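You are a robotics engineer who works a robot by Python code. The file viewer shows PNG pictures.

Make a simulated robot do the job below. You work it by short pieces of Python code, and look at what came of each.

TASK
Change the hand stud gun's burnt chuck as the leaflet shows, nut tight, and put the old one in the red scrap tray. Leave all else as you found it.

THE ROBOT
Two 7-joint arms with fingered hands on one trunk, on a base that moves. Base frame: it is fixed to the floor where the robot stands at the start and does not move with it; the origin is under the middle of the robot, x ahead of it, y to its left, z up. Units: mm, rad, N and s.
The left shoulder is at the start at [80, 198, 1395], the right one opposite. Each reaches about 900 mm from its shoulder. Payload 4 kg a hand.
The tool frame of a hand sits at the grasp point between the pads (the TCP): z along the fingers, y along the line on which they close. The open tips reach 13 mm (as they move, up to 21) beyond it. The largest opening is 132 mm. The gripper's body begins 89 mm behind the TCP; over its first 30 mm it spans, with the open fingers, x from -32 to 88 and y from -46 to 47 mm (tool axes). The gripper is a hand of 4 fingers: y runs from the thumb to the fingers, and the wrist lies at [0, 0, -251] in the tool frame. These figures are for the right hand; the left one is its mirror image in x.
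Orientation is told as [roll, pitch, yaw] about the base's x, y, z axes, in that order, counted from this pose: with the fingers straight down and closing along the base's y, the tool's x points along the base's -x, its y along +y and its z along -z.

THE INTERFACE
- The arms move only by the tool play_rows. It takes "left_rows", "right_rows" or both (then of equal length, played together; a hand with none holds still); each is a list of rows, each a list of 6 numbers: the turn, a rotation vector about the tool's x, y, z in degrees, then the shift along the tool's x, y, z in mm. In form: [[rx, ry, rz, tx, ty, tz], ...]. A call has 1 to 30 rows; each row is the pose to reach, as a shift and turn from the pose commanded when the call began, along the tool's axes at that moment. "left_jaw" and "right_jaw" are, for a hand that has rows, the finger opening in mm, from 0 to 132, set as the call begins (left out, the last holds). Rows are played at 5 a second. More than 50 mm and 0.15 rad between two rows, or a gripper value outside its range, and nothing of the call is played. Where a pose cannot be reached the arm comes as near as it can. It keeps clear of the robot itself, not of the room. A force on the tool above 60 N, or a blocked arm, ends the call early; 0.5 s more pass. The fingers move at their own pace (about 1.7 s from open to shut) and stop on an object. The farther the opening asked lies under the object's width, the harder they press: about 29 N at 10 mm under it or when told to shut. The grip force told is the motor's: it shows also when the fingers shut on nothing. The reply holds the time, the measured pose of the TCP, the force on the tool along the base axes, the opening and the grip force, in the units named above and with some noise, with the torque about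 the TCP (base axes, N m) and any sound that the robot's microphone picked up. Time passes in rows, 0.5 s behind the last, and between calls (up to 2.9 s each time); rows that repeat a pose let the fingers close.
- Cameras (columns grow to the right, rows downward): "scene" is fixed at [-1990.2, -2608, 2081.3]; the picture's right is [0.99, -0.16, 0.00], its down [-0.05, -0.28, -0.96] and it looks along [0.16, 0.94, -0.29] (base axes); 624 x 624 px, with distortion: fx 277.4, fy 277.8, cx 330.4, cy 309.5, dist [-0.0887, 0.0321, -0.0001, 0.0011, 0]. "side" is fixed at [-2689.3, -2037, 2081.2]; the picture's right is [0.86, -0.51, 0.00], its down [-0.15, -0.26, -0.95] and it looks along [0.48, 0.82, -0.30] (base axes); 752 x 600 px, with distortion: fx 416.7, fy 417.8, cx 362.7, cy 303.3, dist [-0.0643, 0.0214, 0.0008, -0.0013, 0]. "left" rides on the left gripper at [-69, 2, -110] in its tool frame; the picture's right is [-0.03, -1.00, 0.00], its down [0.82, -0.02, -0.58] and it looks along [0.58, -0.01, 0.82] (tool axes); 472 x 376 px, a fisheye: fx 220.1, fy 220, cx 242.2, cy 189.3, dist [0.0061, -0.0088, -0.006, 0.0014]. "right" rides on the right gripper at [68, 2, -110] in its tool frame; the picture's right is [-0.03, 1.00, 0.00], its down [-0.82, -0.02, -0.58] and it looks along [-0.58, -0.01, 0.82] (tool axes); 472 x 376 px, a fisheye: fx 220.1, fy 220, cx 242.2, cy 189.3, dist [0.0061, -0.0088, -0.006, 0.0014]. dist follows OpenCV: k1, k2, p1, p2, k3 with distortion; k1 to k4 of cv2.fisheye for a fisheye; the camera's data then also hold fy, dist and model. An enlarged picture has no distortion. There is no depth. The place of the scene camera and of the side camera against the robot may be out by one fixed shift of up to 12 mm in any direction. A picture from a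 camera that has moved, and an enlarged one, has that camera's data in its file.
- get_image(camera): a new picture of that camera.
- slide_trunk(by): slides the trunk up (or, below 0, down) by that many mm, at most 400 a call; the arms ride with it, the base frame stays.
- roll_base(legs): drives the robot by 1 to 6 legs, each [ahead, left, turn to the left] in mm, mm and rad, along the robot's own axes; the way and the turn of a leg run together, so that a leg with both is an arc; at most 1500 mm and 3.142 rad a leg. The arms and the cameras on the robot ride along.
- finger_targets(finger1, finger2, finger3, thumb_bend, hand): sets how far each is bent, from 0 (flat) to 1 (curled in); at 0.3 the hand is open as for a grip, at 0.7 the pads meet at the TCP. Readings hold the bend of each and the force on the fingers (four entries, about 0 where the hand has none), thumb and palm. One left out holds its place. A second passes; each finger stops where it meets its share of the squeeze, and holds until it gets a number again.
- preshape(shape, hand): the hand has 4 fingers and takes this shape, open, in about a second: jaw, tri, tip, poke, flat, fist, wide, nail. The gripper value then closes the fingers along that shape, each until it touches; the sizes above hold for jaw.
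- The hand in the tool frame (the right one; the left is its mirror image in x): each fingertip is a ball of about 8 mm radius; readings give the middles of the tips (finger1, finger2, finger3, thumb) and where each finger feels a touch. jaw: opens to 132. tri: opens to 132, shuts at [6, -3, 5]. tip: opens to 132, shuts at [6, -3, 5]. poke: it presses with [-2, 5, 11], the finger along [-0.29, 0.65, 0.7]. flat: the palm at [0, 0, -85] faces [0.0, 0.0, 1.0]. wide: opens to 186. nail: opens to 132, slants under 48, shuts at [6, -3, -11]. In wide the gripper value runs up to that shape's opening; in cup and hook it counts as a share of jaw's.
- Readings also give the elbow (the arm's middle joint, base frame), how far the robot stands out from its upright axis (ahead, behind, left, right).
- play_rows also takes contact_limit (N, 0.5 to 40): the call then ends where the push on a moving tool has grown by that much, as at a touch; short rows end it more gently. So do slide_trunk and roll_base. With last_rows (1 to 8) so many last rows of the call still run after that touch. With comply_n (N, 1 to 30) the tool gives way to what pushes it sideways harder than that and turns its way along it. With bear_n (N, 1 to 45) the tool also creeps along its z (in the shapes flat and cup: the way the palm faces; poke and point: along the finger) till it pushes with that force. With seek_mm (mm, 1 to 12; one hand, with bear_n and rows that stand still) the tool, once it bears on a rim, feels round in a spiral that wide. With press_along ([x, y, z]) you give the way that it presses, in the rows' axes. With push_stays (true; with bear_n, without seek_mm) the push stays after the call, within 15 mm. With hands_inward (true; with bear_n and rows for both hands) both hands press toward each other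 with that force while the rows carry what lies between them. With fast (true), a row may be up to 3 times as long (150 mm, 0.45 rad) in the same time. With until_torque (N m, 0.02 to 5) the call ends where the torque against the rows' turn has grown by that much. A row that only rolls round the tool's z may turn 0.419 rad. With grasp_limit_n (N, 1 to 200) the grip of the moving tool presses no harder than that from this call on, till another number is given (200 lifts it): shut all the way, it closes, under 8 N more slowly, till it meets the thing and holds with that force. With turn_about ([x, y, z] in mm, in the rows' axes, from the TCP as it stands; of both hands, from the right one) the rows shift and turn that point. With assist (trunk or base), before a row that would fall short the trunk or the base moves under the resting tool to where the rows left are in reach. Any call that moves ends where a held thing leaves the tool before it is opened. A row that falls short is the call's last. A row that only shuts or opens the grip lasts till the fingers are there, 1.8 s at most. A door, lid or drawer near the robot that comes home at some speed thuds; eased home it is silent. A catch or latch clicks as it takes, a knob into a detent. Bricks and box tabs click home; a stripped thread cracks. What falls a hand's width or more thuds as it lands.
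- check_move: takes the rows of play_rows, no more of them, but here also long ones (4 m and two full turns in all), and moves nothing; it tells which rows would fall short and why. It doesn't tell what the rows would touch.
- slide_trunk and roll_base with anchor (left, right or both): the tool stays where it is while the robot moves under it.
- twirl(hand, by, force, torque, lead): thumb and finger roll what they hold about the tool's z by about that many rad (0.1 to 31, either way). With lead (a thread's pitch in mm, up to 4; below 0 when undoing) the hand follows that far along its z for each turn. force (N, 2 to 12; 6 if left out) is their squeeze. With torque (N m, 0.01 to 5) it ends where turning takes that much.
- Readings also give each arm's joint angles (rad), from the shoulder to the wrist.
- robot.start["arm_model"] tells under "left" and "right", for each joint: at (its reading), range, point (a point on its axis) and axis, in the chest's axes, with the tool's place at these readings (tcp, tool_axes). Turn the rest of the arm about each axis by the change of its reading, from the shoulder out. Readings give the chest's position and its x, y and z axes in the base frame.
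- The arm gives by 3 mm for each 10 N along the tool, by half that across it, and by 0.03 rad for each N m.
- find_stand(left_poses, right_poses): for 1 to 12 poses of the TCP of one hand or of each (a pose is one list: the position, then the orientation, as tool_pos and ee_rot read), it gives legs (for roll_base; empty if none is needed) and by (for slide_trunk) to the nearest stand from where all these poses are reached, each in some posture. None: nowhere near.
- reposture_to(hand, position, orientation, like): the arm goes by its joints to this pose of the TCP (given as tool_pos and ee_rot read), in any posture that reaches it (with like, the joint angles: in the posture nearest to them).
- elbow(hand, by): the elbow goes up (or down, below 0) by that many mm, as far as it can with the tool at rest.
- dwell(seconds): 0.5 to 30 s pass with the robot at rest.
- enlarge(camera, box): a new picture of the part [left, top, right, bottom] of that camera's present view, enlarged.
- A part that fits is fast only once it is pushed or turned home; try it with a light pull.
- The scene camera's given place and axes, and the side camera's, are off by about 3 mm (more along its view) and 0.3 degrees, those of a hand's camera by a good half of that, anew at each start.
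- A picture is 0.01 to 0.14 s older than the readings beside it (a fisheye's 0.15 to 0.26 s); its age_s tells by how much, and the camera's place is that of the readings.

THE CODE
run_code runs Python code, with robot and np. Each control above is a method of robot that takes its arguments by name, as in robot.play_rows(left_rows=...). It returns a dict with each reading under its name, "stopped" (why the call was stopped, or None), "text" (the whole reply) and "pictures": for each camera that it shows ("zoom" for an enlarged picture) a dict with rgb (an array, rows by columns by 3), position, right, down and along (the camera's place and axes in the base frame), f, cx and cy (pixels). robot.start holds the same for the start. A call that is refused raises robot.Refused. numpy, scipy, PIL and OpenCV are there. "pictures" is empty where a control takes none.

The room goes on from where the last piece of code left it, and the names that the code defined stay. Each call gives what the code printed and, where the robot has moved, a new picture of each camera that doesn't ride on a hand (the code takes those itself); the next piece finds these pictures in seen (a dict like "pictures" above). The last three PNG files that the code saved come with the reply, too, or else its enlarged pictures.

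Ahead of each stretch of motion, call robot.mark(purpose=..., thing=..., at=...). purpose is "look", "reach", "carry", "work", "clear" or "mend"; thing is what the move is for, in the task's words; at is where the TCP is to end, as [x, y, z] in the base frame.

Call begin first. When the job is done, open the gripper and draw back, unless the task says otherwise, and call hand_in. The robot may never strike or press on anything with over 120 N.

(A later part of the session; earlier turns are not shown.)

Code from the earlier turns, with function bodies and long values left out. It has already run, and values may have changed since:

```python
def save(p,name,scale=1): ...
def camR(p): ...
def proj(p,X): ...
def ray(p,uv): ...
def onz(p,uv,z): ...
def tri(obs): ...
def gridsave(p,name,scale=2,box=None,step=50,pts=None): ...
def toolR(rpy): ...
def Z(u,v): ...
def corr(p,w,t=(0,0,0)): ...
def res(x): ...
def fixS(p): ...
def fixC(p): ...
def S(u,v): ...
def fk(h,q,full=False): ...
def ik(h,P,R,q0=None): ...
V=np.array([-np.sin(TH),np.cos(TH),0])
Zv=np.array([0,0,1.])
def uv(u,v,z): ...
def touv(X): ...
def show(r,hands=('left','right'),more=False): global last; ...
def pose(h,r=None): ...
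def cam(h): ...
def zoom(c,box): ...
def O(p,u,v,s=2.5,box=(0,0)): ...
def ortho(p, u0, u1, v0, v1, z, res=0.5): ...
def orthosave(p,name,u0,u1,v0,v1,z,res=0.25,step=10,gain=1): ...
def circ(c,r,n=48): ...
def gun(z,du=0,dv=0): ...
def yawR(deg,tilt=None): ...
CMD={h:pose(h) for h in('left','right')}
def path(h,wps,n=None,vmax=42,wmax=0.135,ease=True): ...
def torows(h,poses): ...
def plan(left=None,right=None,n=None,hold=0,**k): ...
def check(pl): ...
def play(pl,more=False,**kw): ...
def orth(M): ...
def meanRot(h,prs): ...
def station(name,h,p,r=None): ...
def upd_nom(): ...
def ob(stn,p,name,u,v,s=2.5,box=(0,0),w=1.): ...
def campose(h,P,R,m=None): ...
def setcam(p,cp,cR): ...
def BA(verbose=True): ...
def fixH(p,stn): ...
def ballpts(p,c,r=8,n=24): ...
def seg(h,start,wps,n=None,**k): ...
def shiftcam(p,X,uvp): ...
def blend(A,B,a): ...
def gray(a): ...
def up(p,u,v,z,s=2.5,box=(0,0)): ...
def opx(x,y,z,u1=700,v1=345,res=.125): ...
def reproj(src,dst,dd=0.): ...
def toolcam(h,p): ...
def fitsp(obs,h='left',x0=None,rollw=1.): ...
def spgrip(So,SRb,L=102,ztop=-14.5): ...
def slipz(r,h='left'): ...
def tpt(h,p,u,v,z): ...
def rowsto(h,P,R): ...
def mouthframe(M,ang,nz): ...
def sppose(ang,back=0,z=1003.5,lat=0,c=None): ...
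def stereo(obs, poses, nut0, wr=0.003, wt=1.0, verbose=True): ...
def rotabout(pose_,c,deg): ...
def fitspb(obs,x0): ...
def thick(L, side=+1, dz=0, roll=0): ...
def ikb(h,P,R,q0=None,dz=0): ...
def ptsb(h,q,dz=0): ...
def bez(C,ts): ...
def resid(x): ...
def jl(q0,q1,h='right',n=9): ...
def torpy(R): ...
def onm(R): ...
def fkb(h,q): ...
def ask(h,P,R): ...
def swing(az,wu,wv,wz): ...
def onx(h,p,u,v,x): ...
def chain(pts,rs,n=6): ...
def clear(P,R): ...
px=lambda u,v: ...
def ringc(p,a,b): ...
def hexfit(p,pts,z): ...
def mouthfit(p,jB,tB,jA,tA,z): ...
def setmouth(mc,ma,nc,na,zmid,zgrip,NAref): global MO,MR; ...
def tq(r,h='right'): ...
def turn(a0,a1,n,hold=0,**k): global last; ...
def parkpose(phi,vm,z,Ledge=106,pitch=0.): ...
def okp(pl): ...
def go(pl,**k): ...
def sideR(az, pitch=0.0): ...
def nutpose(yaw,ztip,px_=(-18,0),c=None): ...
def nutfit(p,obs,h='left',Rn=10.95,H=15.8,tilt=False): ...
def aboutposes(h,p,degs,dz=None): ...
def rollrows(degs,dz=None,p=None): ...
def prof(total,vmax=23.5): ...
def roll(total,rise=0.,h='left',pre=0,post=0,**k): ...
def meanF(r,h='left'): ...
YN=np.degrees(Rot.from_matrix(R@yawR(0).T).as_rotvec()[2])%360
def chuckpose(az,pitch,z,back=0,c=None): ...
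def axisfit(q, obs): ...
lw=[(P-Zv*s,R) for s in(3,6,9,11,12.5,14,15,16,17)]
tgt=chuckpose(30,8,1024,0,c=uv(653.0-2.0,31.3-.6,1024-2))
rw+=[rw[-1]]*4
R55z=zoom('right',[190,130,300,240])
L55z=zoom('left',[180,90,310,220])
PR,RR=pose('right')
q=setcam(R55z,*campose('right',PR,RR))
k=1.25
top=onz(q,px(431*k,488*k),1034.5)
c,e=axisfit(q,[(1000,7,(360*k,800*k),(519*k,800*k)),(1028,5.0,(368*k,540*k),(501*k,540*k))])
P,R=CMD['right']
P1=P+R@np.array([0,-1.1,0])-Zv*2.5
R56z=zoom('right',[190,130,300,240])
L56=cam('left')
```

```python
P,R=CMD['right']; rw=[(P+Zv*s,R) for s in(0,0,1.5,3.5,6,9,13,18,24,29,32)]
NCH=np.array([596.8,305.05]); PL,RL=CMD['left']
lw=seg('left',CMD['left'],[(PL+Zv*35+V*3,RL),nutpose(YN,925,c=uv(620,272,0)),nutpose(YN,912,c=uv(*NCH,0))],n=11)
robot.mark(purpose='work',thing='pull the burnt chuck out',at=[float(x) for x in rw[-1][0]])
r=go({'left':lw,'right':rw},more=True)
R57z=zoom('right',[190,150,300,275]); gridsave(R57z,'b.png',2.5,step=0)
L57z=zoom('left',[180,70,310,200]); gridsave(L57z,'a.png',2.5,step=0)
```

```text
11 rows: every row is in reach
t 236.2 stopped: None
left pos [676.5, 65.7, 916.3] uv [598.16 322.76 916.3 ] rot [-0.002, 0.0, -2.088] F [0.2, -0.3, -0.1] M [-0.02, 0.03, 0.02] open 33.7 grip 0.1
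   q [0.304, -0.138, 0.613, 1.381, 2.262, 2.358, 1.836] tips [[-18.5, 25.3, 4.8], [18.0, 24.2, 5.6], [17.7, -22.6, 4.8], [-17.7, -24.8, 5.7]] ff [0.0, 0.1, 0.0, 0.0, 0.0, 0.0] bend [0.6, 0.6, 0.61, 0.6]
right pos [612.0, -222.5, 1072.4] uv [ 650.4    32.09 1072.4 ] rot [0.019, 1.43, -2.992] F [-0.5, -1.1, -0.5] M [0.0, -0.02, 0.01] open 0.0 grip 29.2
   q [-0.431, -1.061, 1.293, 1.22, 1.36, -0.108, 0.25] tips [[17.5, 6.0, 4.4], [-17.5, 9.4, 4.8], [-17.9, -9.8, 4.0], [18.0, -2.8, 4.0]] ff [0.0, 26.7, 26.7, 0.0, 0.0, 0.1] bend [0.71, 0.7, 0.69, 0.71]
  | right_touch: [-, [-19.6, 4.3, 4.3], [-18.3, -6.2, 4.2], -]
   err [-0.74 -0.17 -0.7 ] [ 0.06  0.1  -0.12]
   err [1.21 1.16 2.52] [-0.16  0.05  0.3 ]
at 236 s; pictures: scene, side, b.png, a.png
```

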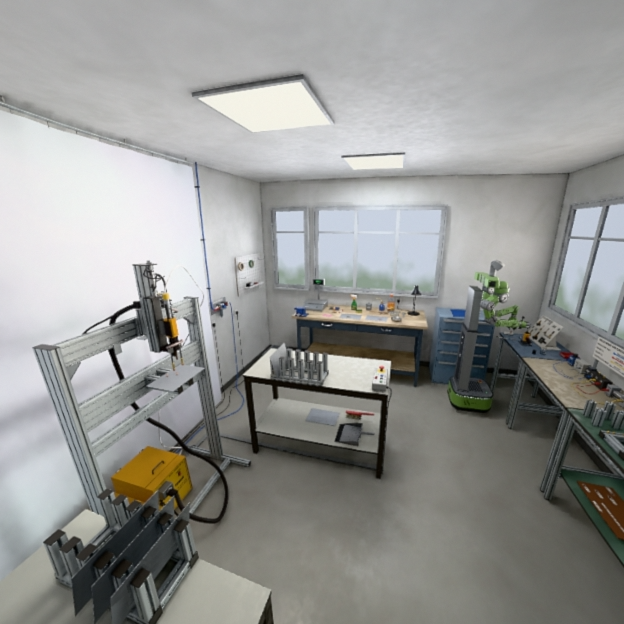

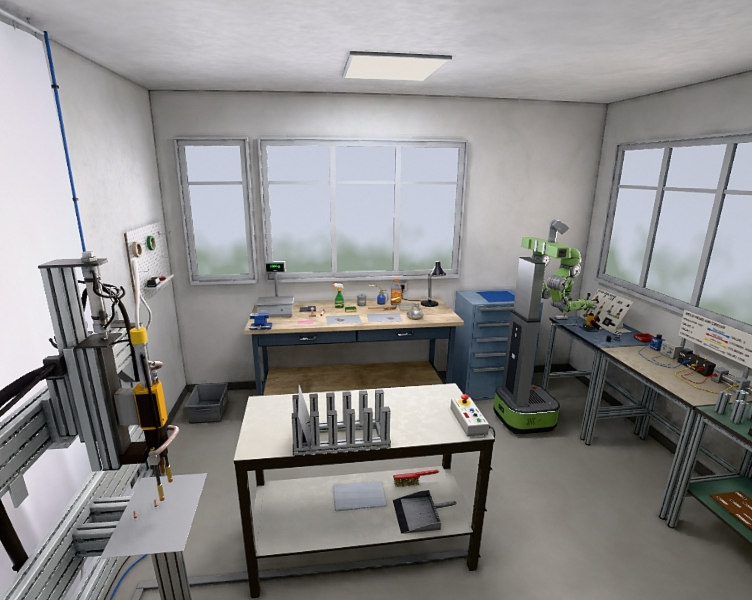

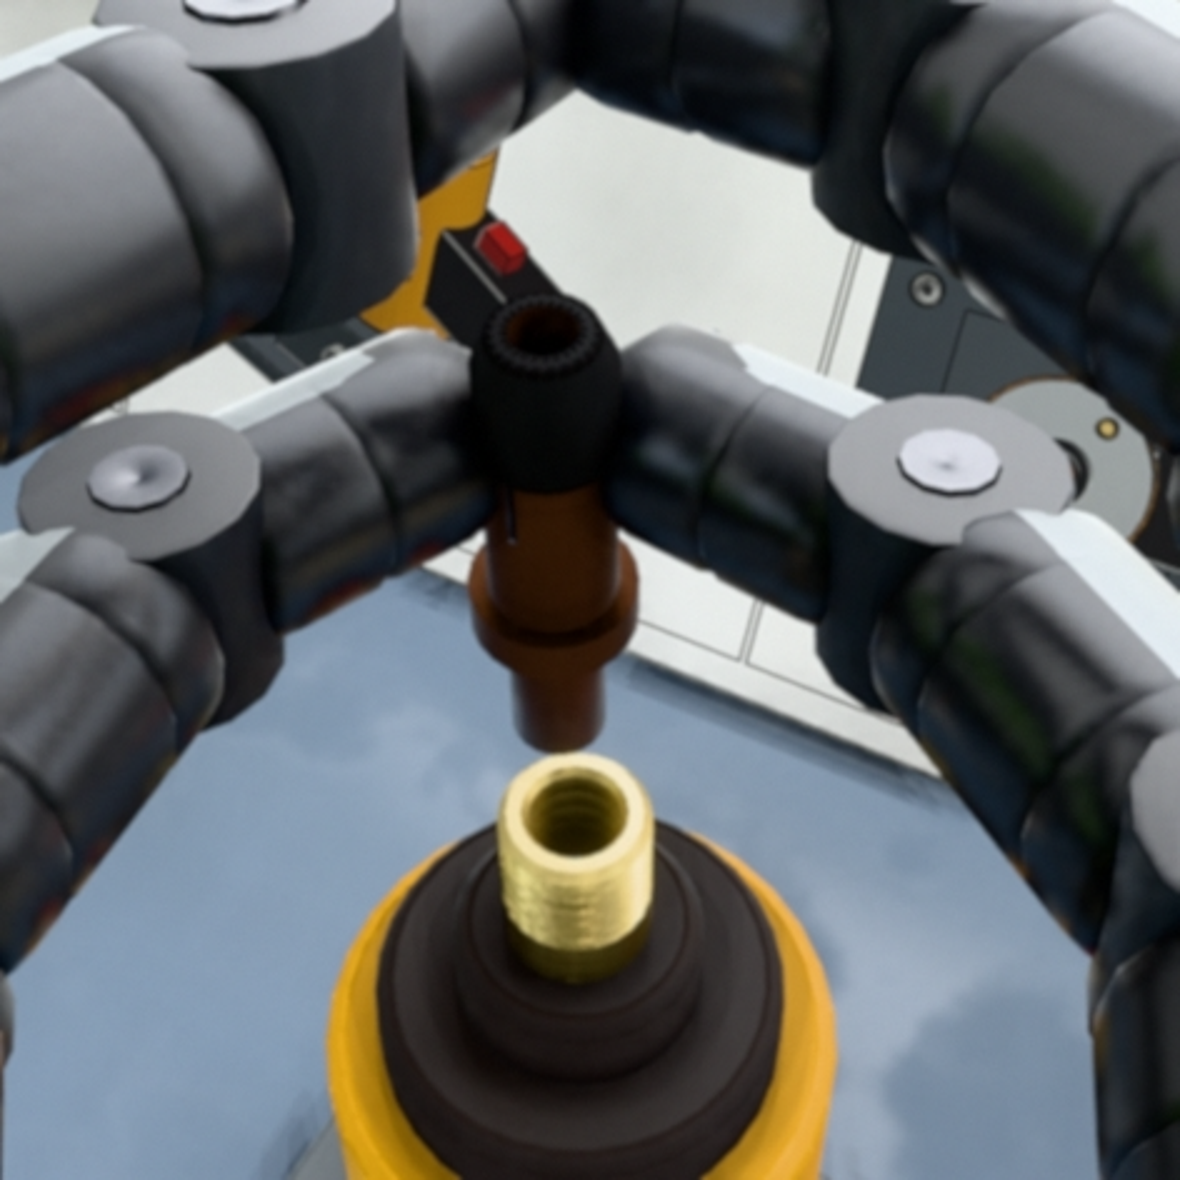

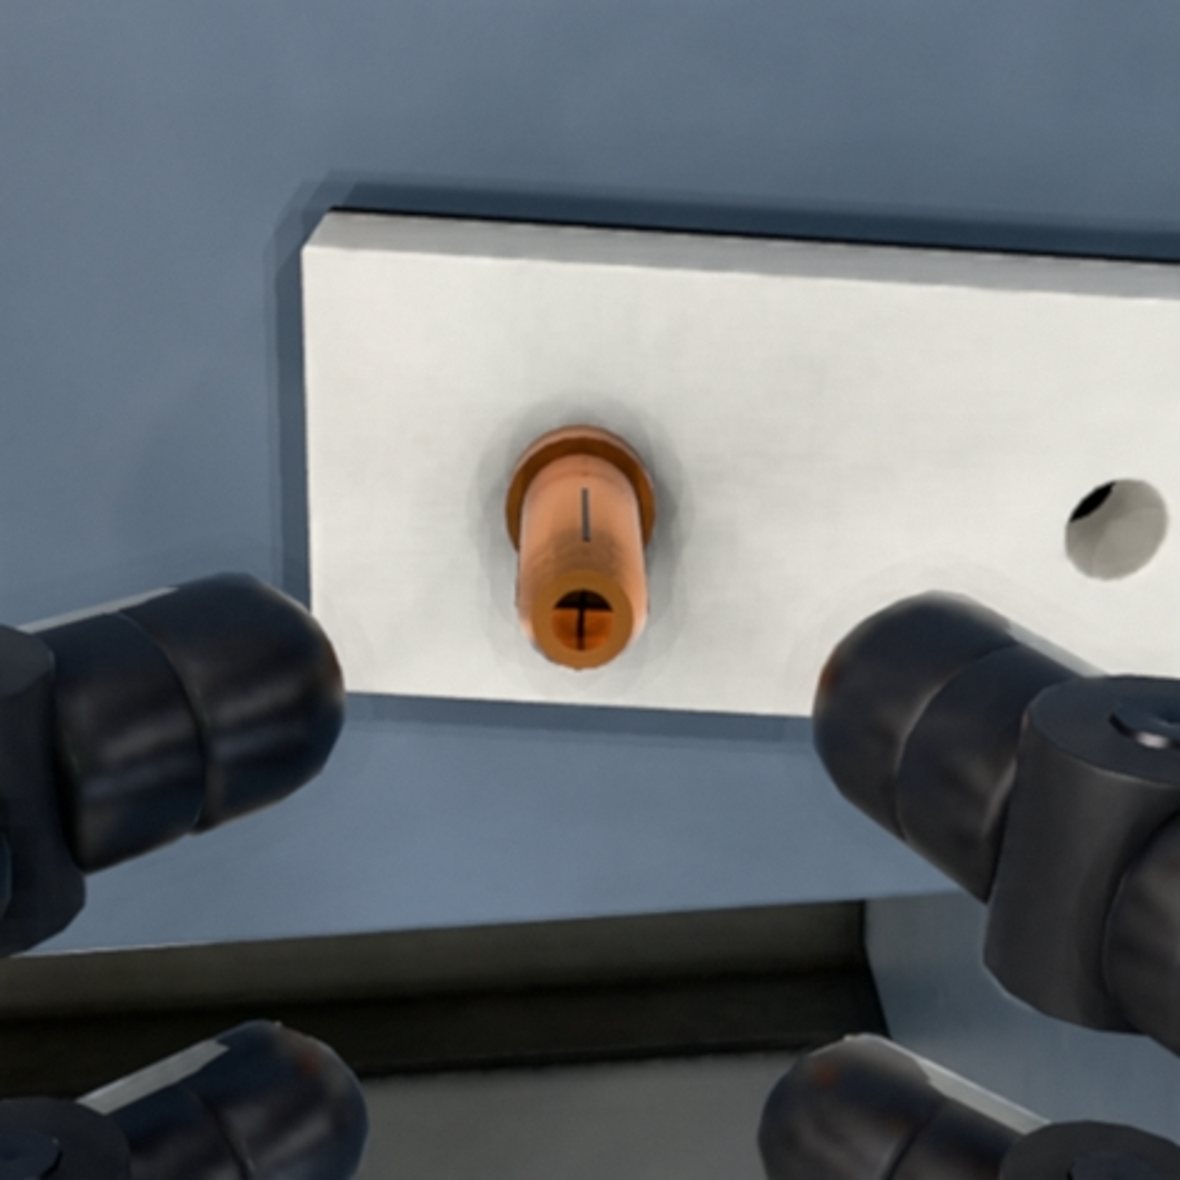

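```python
R57=cam('right'); Rk=campose('right',*pose('right')); R57=setcam(R57,*Rk)
qq=proj(R57,uv(955,-255,860))[0]; print(qq)
gridsave(R57,'a.png',2)
R57t=setcam(zoom('right',[qq[0]-45,qq[1]-45,min(472,qq[0]+45),qq[1]+45]),*Rk); gridsave(R57t,'b.png',2,step=0)
S57=zoom('side',[625,322,660,350]); gridsave(S57,'c.png',1.4,step=0)
```

```text
[427.38 216.22]
at 236 s; pictures: a.png, b.png, c.png
```

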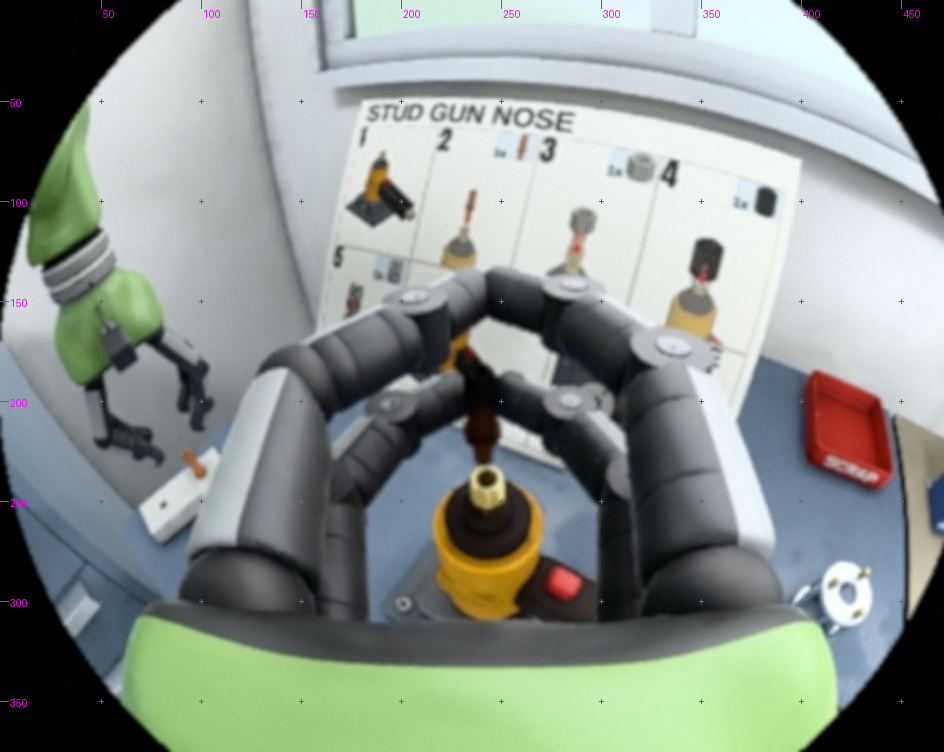

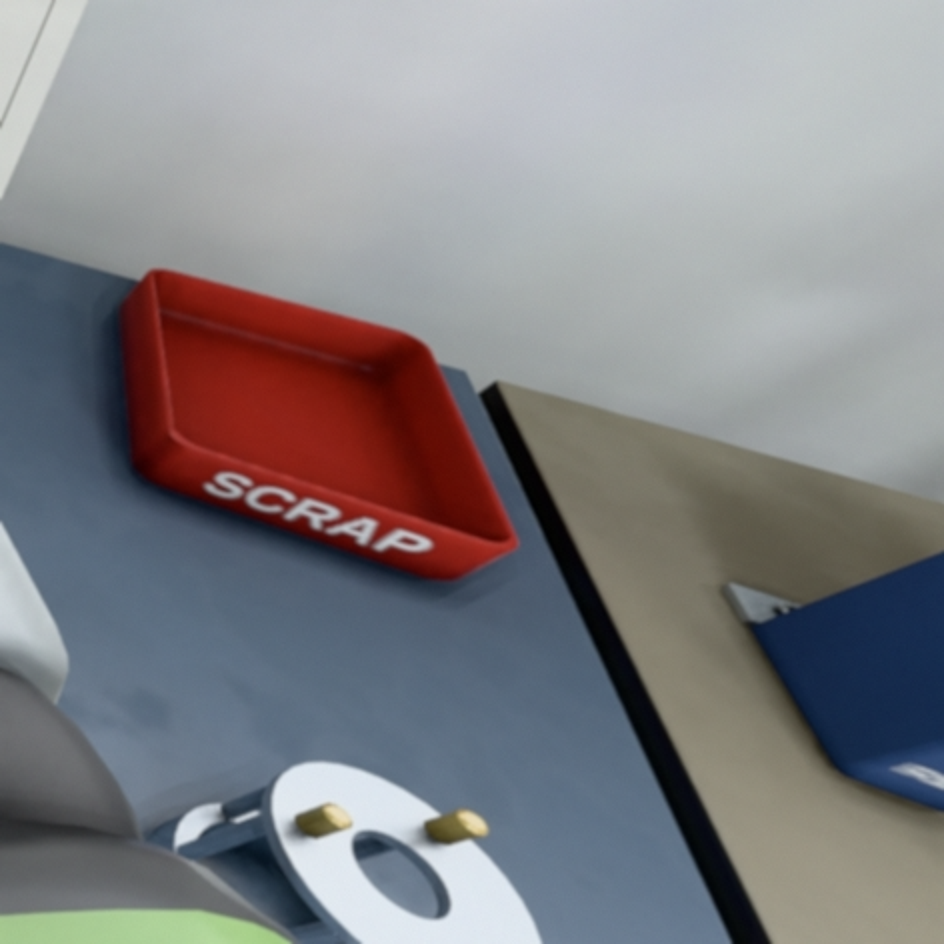

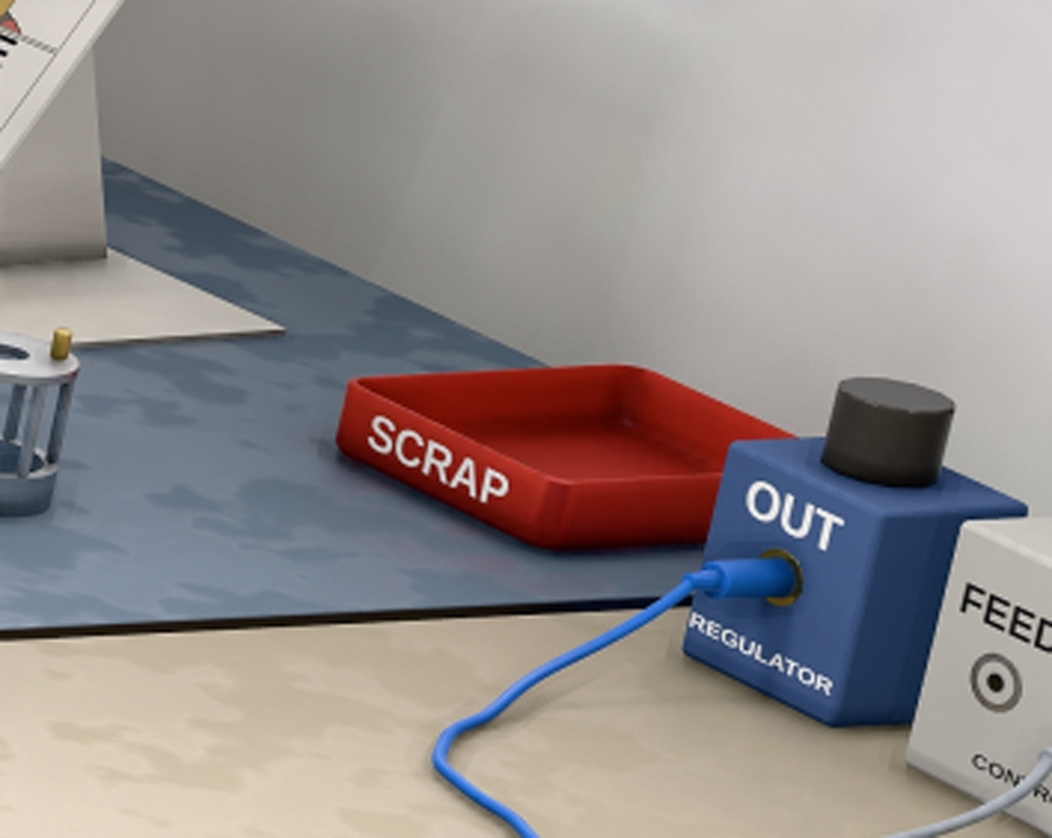

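```python
p2=lambda u,v,s:(u/s-.5,v/s-.5)
for n,a,b in(('near-left',(173,437),(352,380)),('near-right',(517,543),(555,482)),('far-left',(153,269),(628,365))):
    X,e=tri([(R57t,p2(*a,2)),(S57,p2(*b,1.4))]); print(n,touv(X),e)
for n,a in(('near-left',(173,437)),('near-right',(517,543)),('far-left',(153,269)),('far-right',(420,336))): print(n,touv(onz(R57t,p2(*a,2),868)))
print('base',touv(onz(R57t,p2(450,581,2),840.5)),touv(onz(R57t,p2(140,477,2),840.5)))
def traypose(az,pitch,u,v,z):
    R=sideR(az,pitch); return uv(u,v,z)-R@np.array([-18,0,4.]),R
for pitch in(30,40,50):
    for u in(930,945):
        P,R=traypose(-4,pitch,u,-238,878); print(pitch,u,touv(P-251*R[:,2]),ask('right',P,R))
```

```text
near-left [ 905.36 -195.43  868.05] [0.3, 0.3]
near-right [ 903.45 -299.24  869.54] [2.3, 2.3]
far-left [1025.98 -195.09  868.63] [0.8, 0.8]
near-left [ 904.9  -195.23  868.  ]
near-right [ 908.8  -302.99  868.  ]
far-left [1028.58 -196.01  868.  ]
far-right [1032.02 -301.52  868.  ]
base [ 906.08 -301.24  840.5 ] [ 903.87 -197.29  840.5 ]
30 930 [ 718.68 -223.22 1021.09] every row is in reach
30 945 [ 733.68 -223.22 1021.09] every row is in reach
40 930 [ 746.68 -225.18 1055.7 ] every row is in reach
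40 945 [ 761.68 -225.18 1055.7 ] every row is in reach
50 930 [ 780.24 -227.53 1084.91] every row is in reach
50 945 [ 795.24 -227.53 1084.91] right hand would fall short: row 1 (row 1: the arm is stretched; short by 10.0 mm and 0.017 rad; the last pose is in reach with the trunk moved by -150.0 mm; with assist the robot looks for a place from which the rows are in reach)
at 236 s; pictures: scene, side
```

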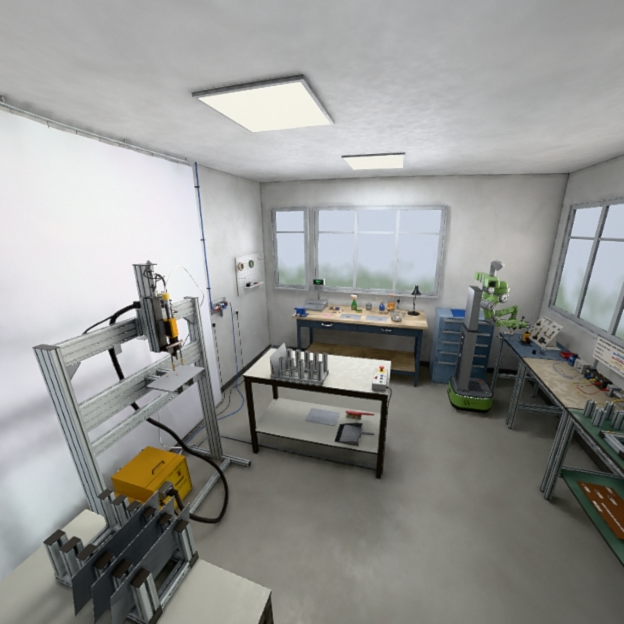

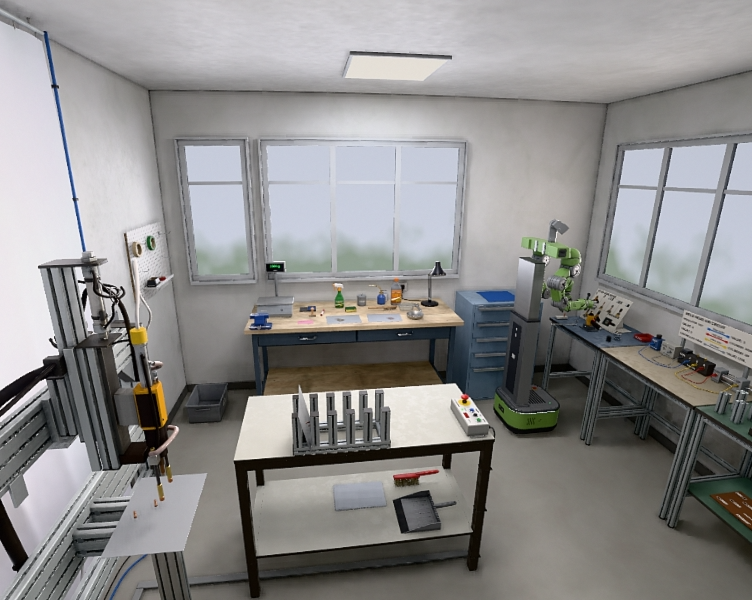

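```python
PL,RL=pose('left'); q=setcam(L57z,*campose('left',PL,RL))
t=onz(q,px(581,620),894.6); print('top',touv(t),'tool',RL.T@(t-PL))
o,d1=ray(q,px(505,503)); _,d2=ray(q,px(657,503)); dm=(d1+d2)/np.linalg.norm(d1+d2); cc=o+dm*6.5/np.sin(np.arccos(d1@d2)/2); print('collar',touv(cc), touv(onz(q,px(581,503),866.5)))
e=RL.T@(t-PL); P,R=CMD['left']; tl=(P+R@np.array([e[0]+18.0,e[1]+0.3,0])-Zv*(PL[2]-5-882.5),R); print(touv(tl[0]))
wr=[traypose(15,16,730,-100,1045),traypose(0,28,850,-222,985),traypose(-4,34,935,-245,925),traypose(-4,35,945,-246,877)]
pl=plan(left=[tl],right=wr)
for P_,R_ in pl['right']: print(touv(P_+R_@np.array([-49.7,0,8.5])),'wrist',touv(P_-251*R_[:,2]))
robot.mark(purpose='carry',thing='burnt chuck to the red scrap tray',at=[float(x) for x in wr[-1][0]])
r=go(pl,more=True)
R58=cam('right'); gridsave(R58,'b.png',2.5)
L58z=zoom('left',[180,90,310,220]); gridsave(L58z,'a.png',2.5,step=0)
S58=zoom('side',[625,318,660,350]); gridsave(S58,'c.png',1.4,step=0)
```

```text
top [595.72 304.57 894.6 ] tool [-18.35  -0.21  21.7 ]
collar [595.33 301.45 875.11] [595.49 304.02 866.5 ]
[598.95 322.57 888.2 ]
[ 654.81   22.17 1019.44] wrist [ 436.89  -98.86 1107.03]
[ 668.4    -5.98 1018.93] wrist [ 446.88 -114.71 1113.35]
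[ 688.04  -42.48 1017.46] wrist [ 462.94 -134.16 1121.05]
[ 709.53  -77.59 1015.23] wrist [ 482.33 -151.49 1128.05]
[ 732.73 -110.96 1012.06] wrist [ 505.7  -167.57 1134.81]
[ 755.84 -142.84 1003.99] wrist [ 531.86 -185.64 1137.44]
[ 779.59 -172.65  991.55] wrist [ 559.75 -202.26 1135.09]
[ 805.07 -199.02  976.  ] wrist [ 590.65 -215.42 1129.52]
[ 833.65 -219.41  958.17] wrist [ 626.38 -221.94 1122.01]
[ 866.78 -231.66  940.18] wrist [ 666.49 -227.49 1112.45]
[ 900.26 -240.24  920.25] wrist [ 706.54 -231.49 1099.72]
[ 923.62 -244.31  889.09] wrist [ 737.33 -231.28 1076.  ]
[ 930.   -244.95  858.8 ] wrist [ 745.75 -232.07 1047.74]
[ 930.54 -244.99  848.45] wrist [ 746.92 -232.15 1038.01]
14 rows: every row is in reach
t 240.4 stopped: None
left pos [676.2, 66.4, 888.1] uv [597.61 323.29 888.1 ] rot [-0.002, 0.0, -2.088] F [0.4, 0.0, 0.8] M [-0.03, 0.02, -0.03] open 33.7 grip 0.0
   q [0.305, -0.168, 0.634, 1.312, 2.353, 2.224, 1.923] tips [[-18.5, 25.3, 4.8], [18.0, 24.2, 5.6], [17.7, -22.6, 4.8], [-17.7, -24.8, 5.7]] ff [0.0, 0.1, 0.0, 0.0, 0.0, 0.1] bend [0.6, 0.6, 0.61, 0.6]
right pos [783.4, -595.9, 898.6] uv [ 953.12 -245.7   898.6 ] rot [0.006, 0.961, 2.68] F [0.2, 0.0, 0.2] M [-0.02, 0.0, -0.02] open 0.0 grip 29.2
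   q [0.086, 0.644, 0.274, 0.216, 0.11, -0.197, 1.552] tips [[17.5, 6.0, 4.4], [-17.5, 9.4, 4.8], [-17.9, -9.8, 4.0], [18.0, -2.8, 4.0]] ff [0.0, 26.6, 26.4, 0.0, 0.0, 0.0] bend [0.71, 0.7, 0.69, 0.71]
  | right_touch: [-, [-19.5, 3.7, 4.0], [-19.1, -5.6, 4.3], -]
   err [-1.34  0.72 -0.1 ] [ 0.06  0.1  -0.12]
   err [1.09 0.79 4.56] [-0.2   0.03  0.07]
at 240 s; pictures: scene, side, b.png, a.png, c.png
```

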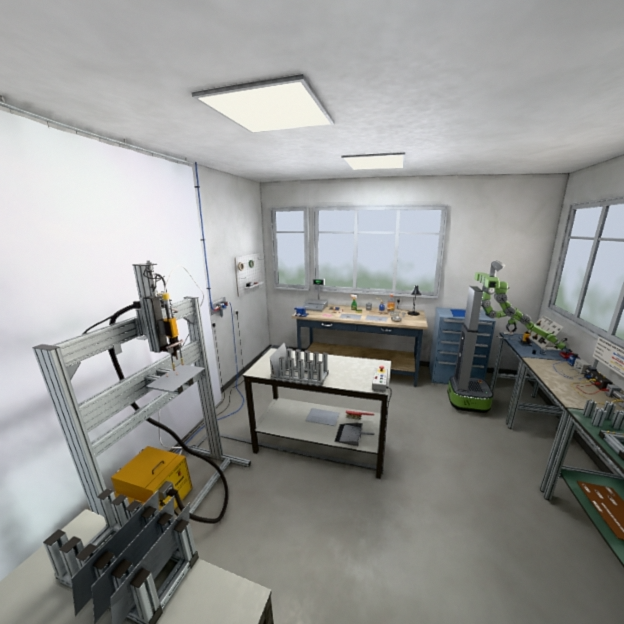

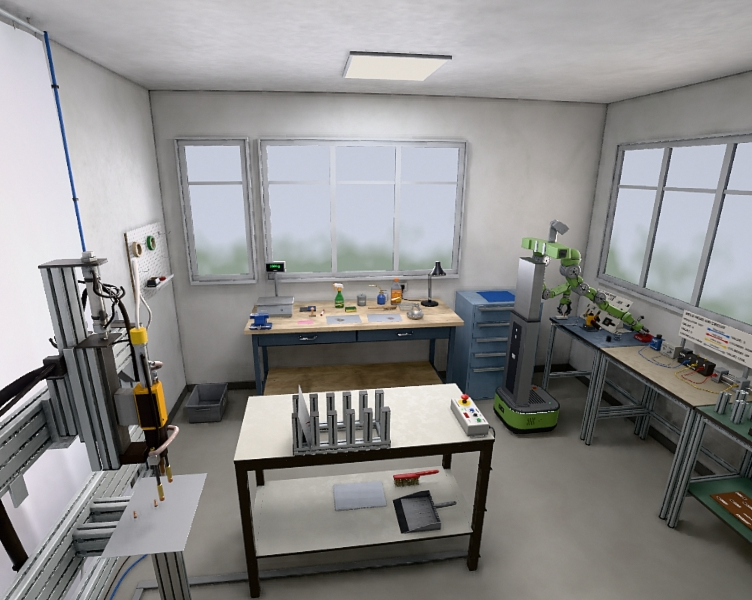

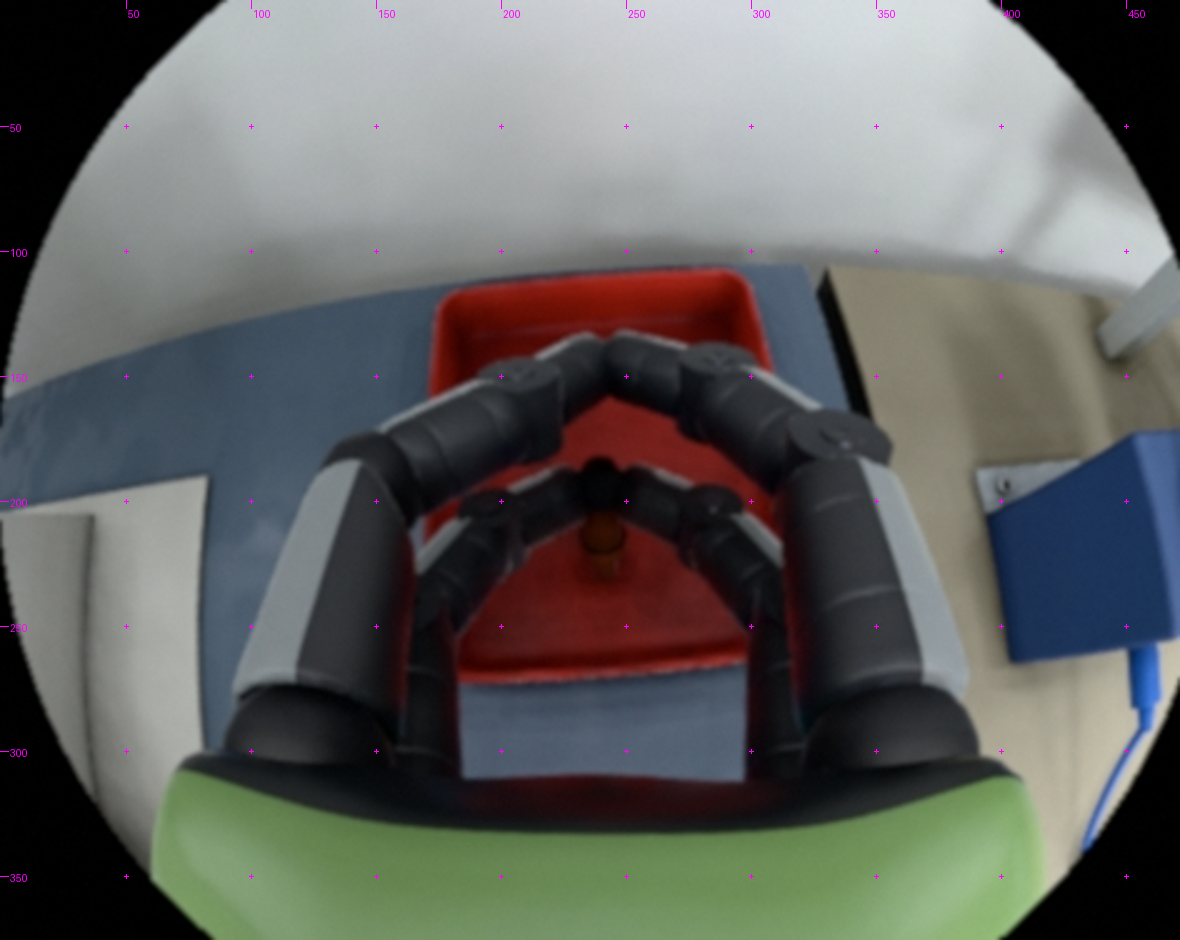

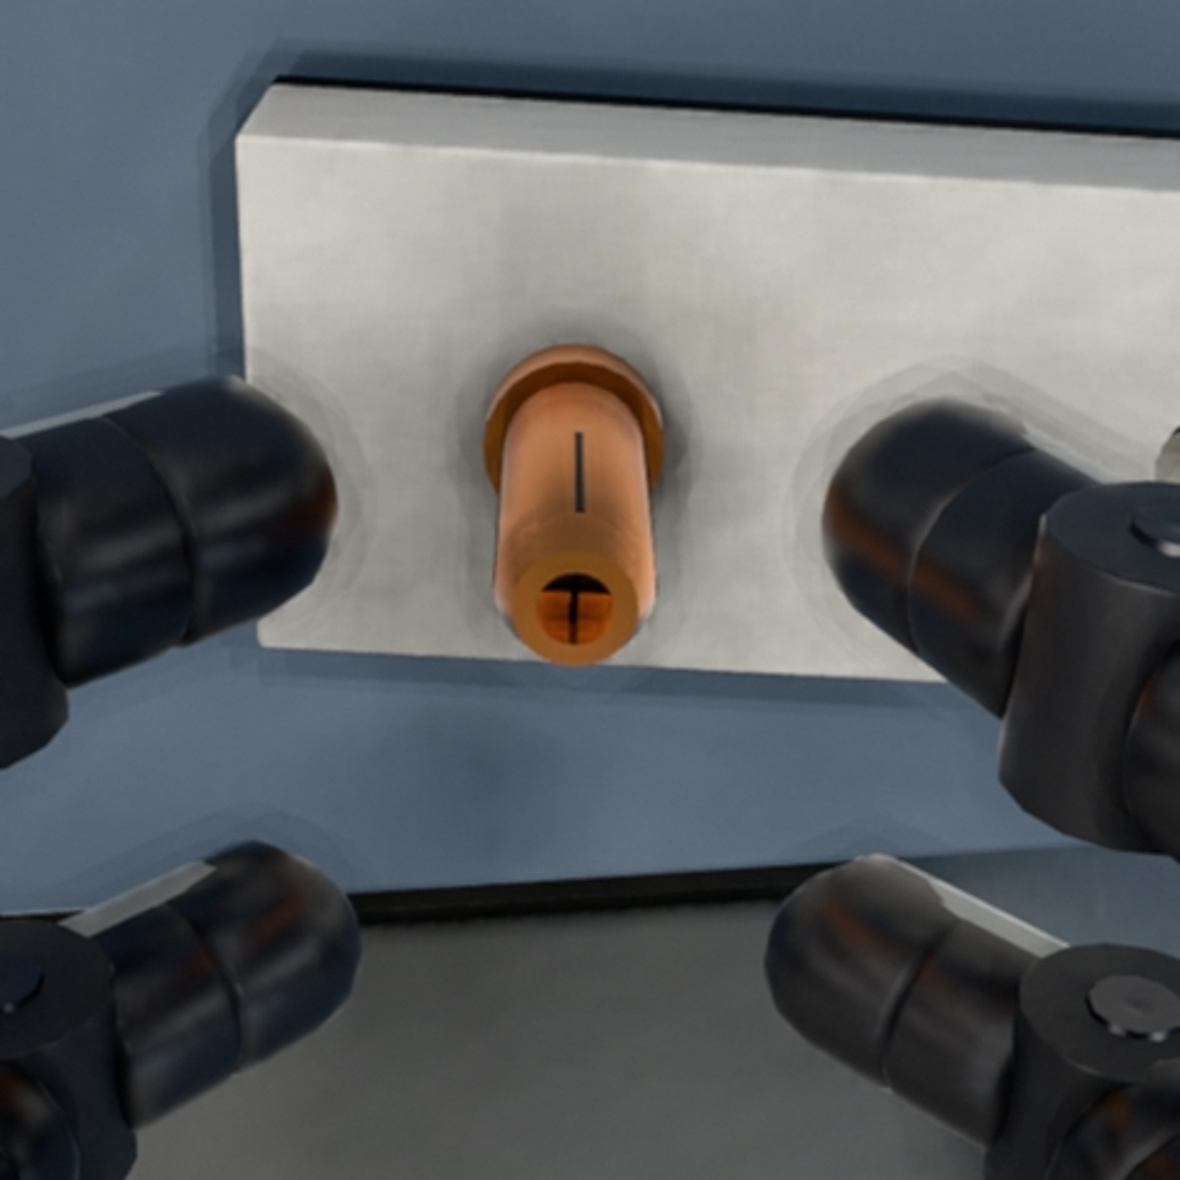

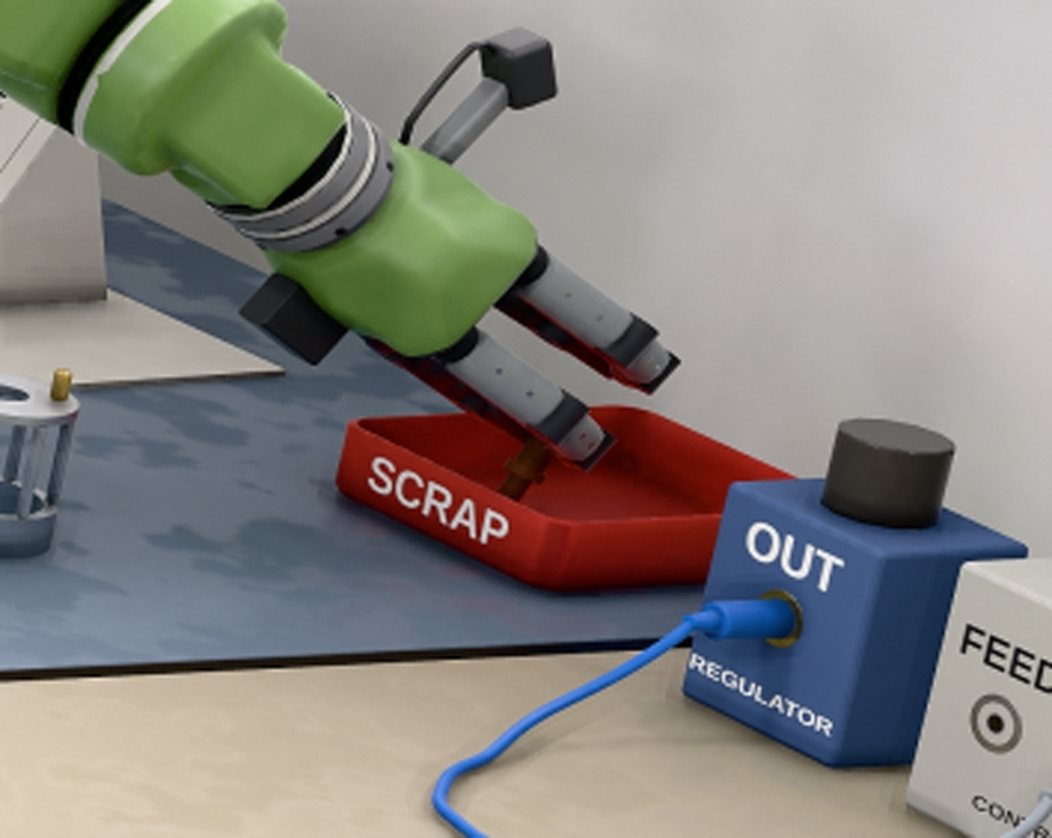

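```python
PL,RL=pose('left'); q=setcam(L58z,*campose('left',PL,RL))
t=onz(q,px(575,609),894.6); e=RL.T@(t-PL); print('top',touv(t),'tool',e)
c2=onz(q,px(574,447),867.4); e2=RL.T@(c2-PL); print('collar',touv(c2),e2)
ex=(e[0]+e2[0])/2; P,R=CMD['left']; P1=P+R@np.array([ex+18.0,e[1]+0.2,0]); print(touv(P1-P))
PR,RR=CMD['right']
robot.mark(purpose='clear',thing='burnt chuck: let go in the scrap tray',at=[float(x) for x in PR-Zv*6])
r=go({'left':[(P1,R)]*5,'right':[(PR-Zv*4,RR)]+[(PR-Zv*6,RR)]*4},more=True,left_jaw=0,right_jaw=28,grasp_limit_n=22)
R59=cam('right'); gridsave(R59,'b.png',2.5)
L59z=zoom('left',[180,90,310,220]); gridsave(L59z,'a.png',2.5,step=0)
```

```text
top [595.9  306.52 894.6 ] tool [-16.85   0.28  -6.5 ]
collar [595.87 306.39 867.4 ] [-16.99   0.32  20.7 ]
[0.6  1.02 0.  ]
5 rows: every row is in reach
t 241.9 stopped: None
left pos [677.3, 66.6, 887.6] uv [598.55 323.9  887.6 ] rot [-0.002, 0.0, -2.088] F [0.0, 0.1, 0.6] M [0.01, -0.03, -0.02] open 5.8 grip 0.0
   q [0.307, -0.164, 0.635, 1.309, 2.351, 2.225, 1.922] tips [[-18.1, 12.6, 4.5], [17.9, 9.5, 4.7], [17.7, -9.1, 5.0], [-17.8, -10.5, 4.6]] ff [0.7, 0.0, 0.0, 0.1, 1.1, 0.0] bend [0.67, 0.69, 0.7, 0.68]
right pos [783.9, -595.5, 893.0] uv [ 953.43 -245.13  893.  ] rot [0.006, 0.961, 2.68] F [-0.4, -0.1, 0.0] M [-0.02, 0.0, 0.01] open 27.6 grip 0.1
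   q [0.086, 0.698, 0.194, 0.218, 0.115, -0.166, 1.531] tips [[18.7, 21.3, 4.5], [-18.0, 21.7, 4.3], [-18.6, -21.7, 4.5], [17.9, -21.9, 5.4]] ff [0.0, 0.0, 0.1, 0.1, 0.1, 0.0] bend [0.62, 0.61, 0.61, 0.62]
  | left_touch: [[-16.7, 6.3, 6.2], -, -, [-16.6, -3.9, 6.4]]
   err [-1.    0.32 -0.6 ] [ 0.06  0.1  -0.12]
   err [1.4  1.36 4.96] [-0.2   0.03  0.07]
at 242 s; pictures: scene, side, b.png, a.png
```

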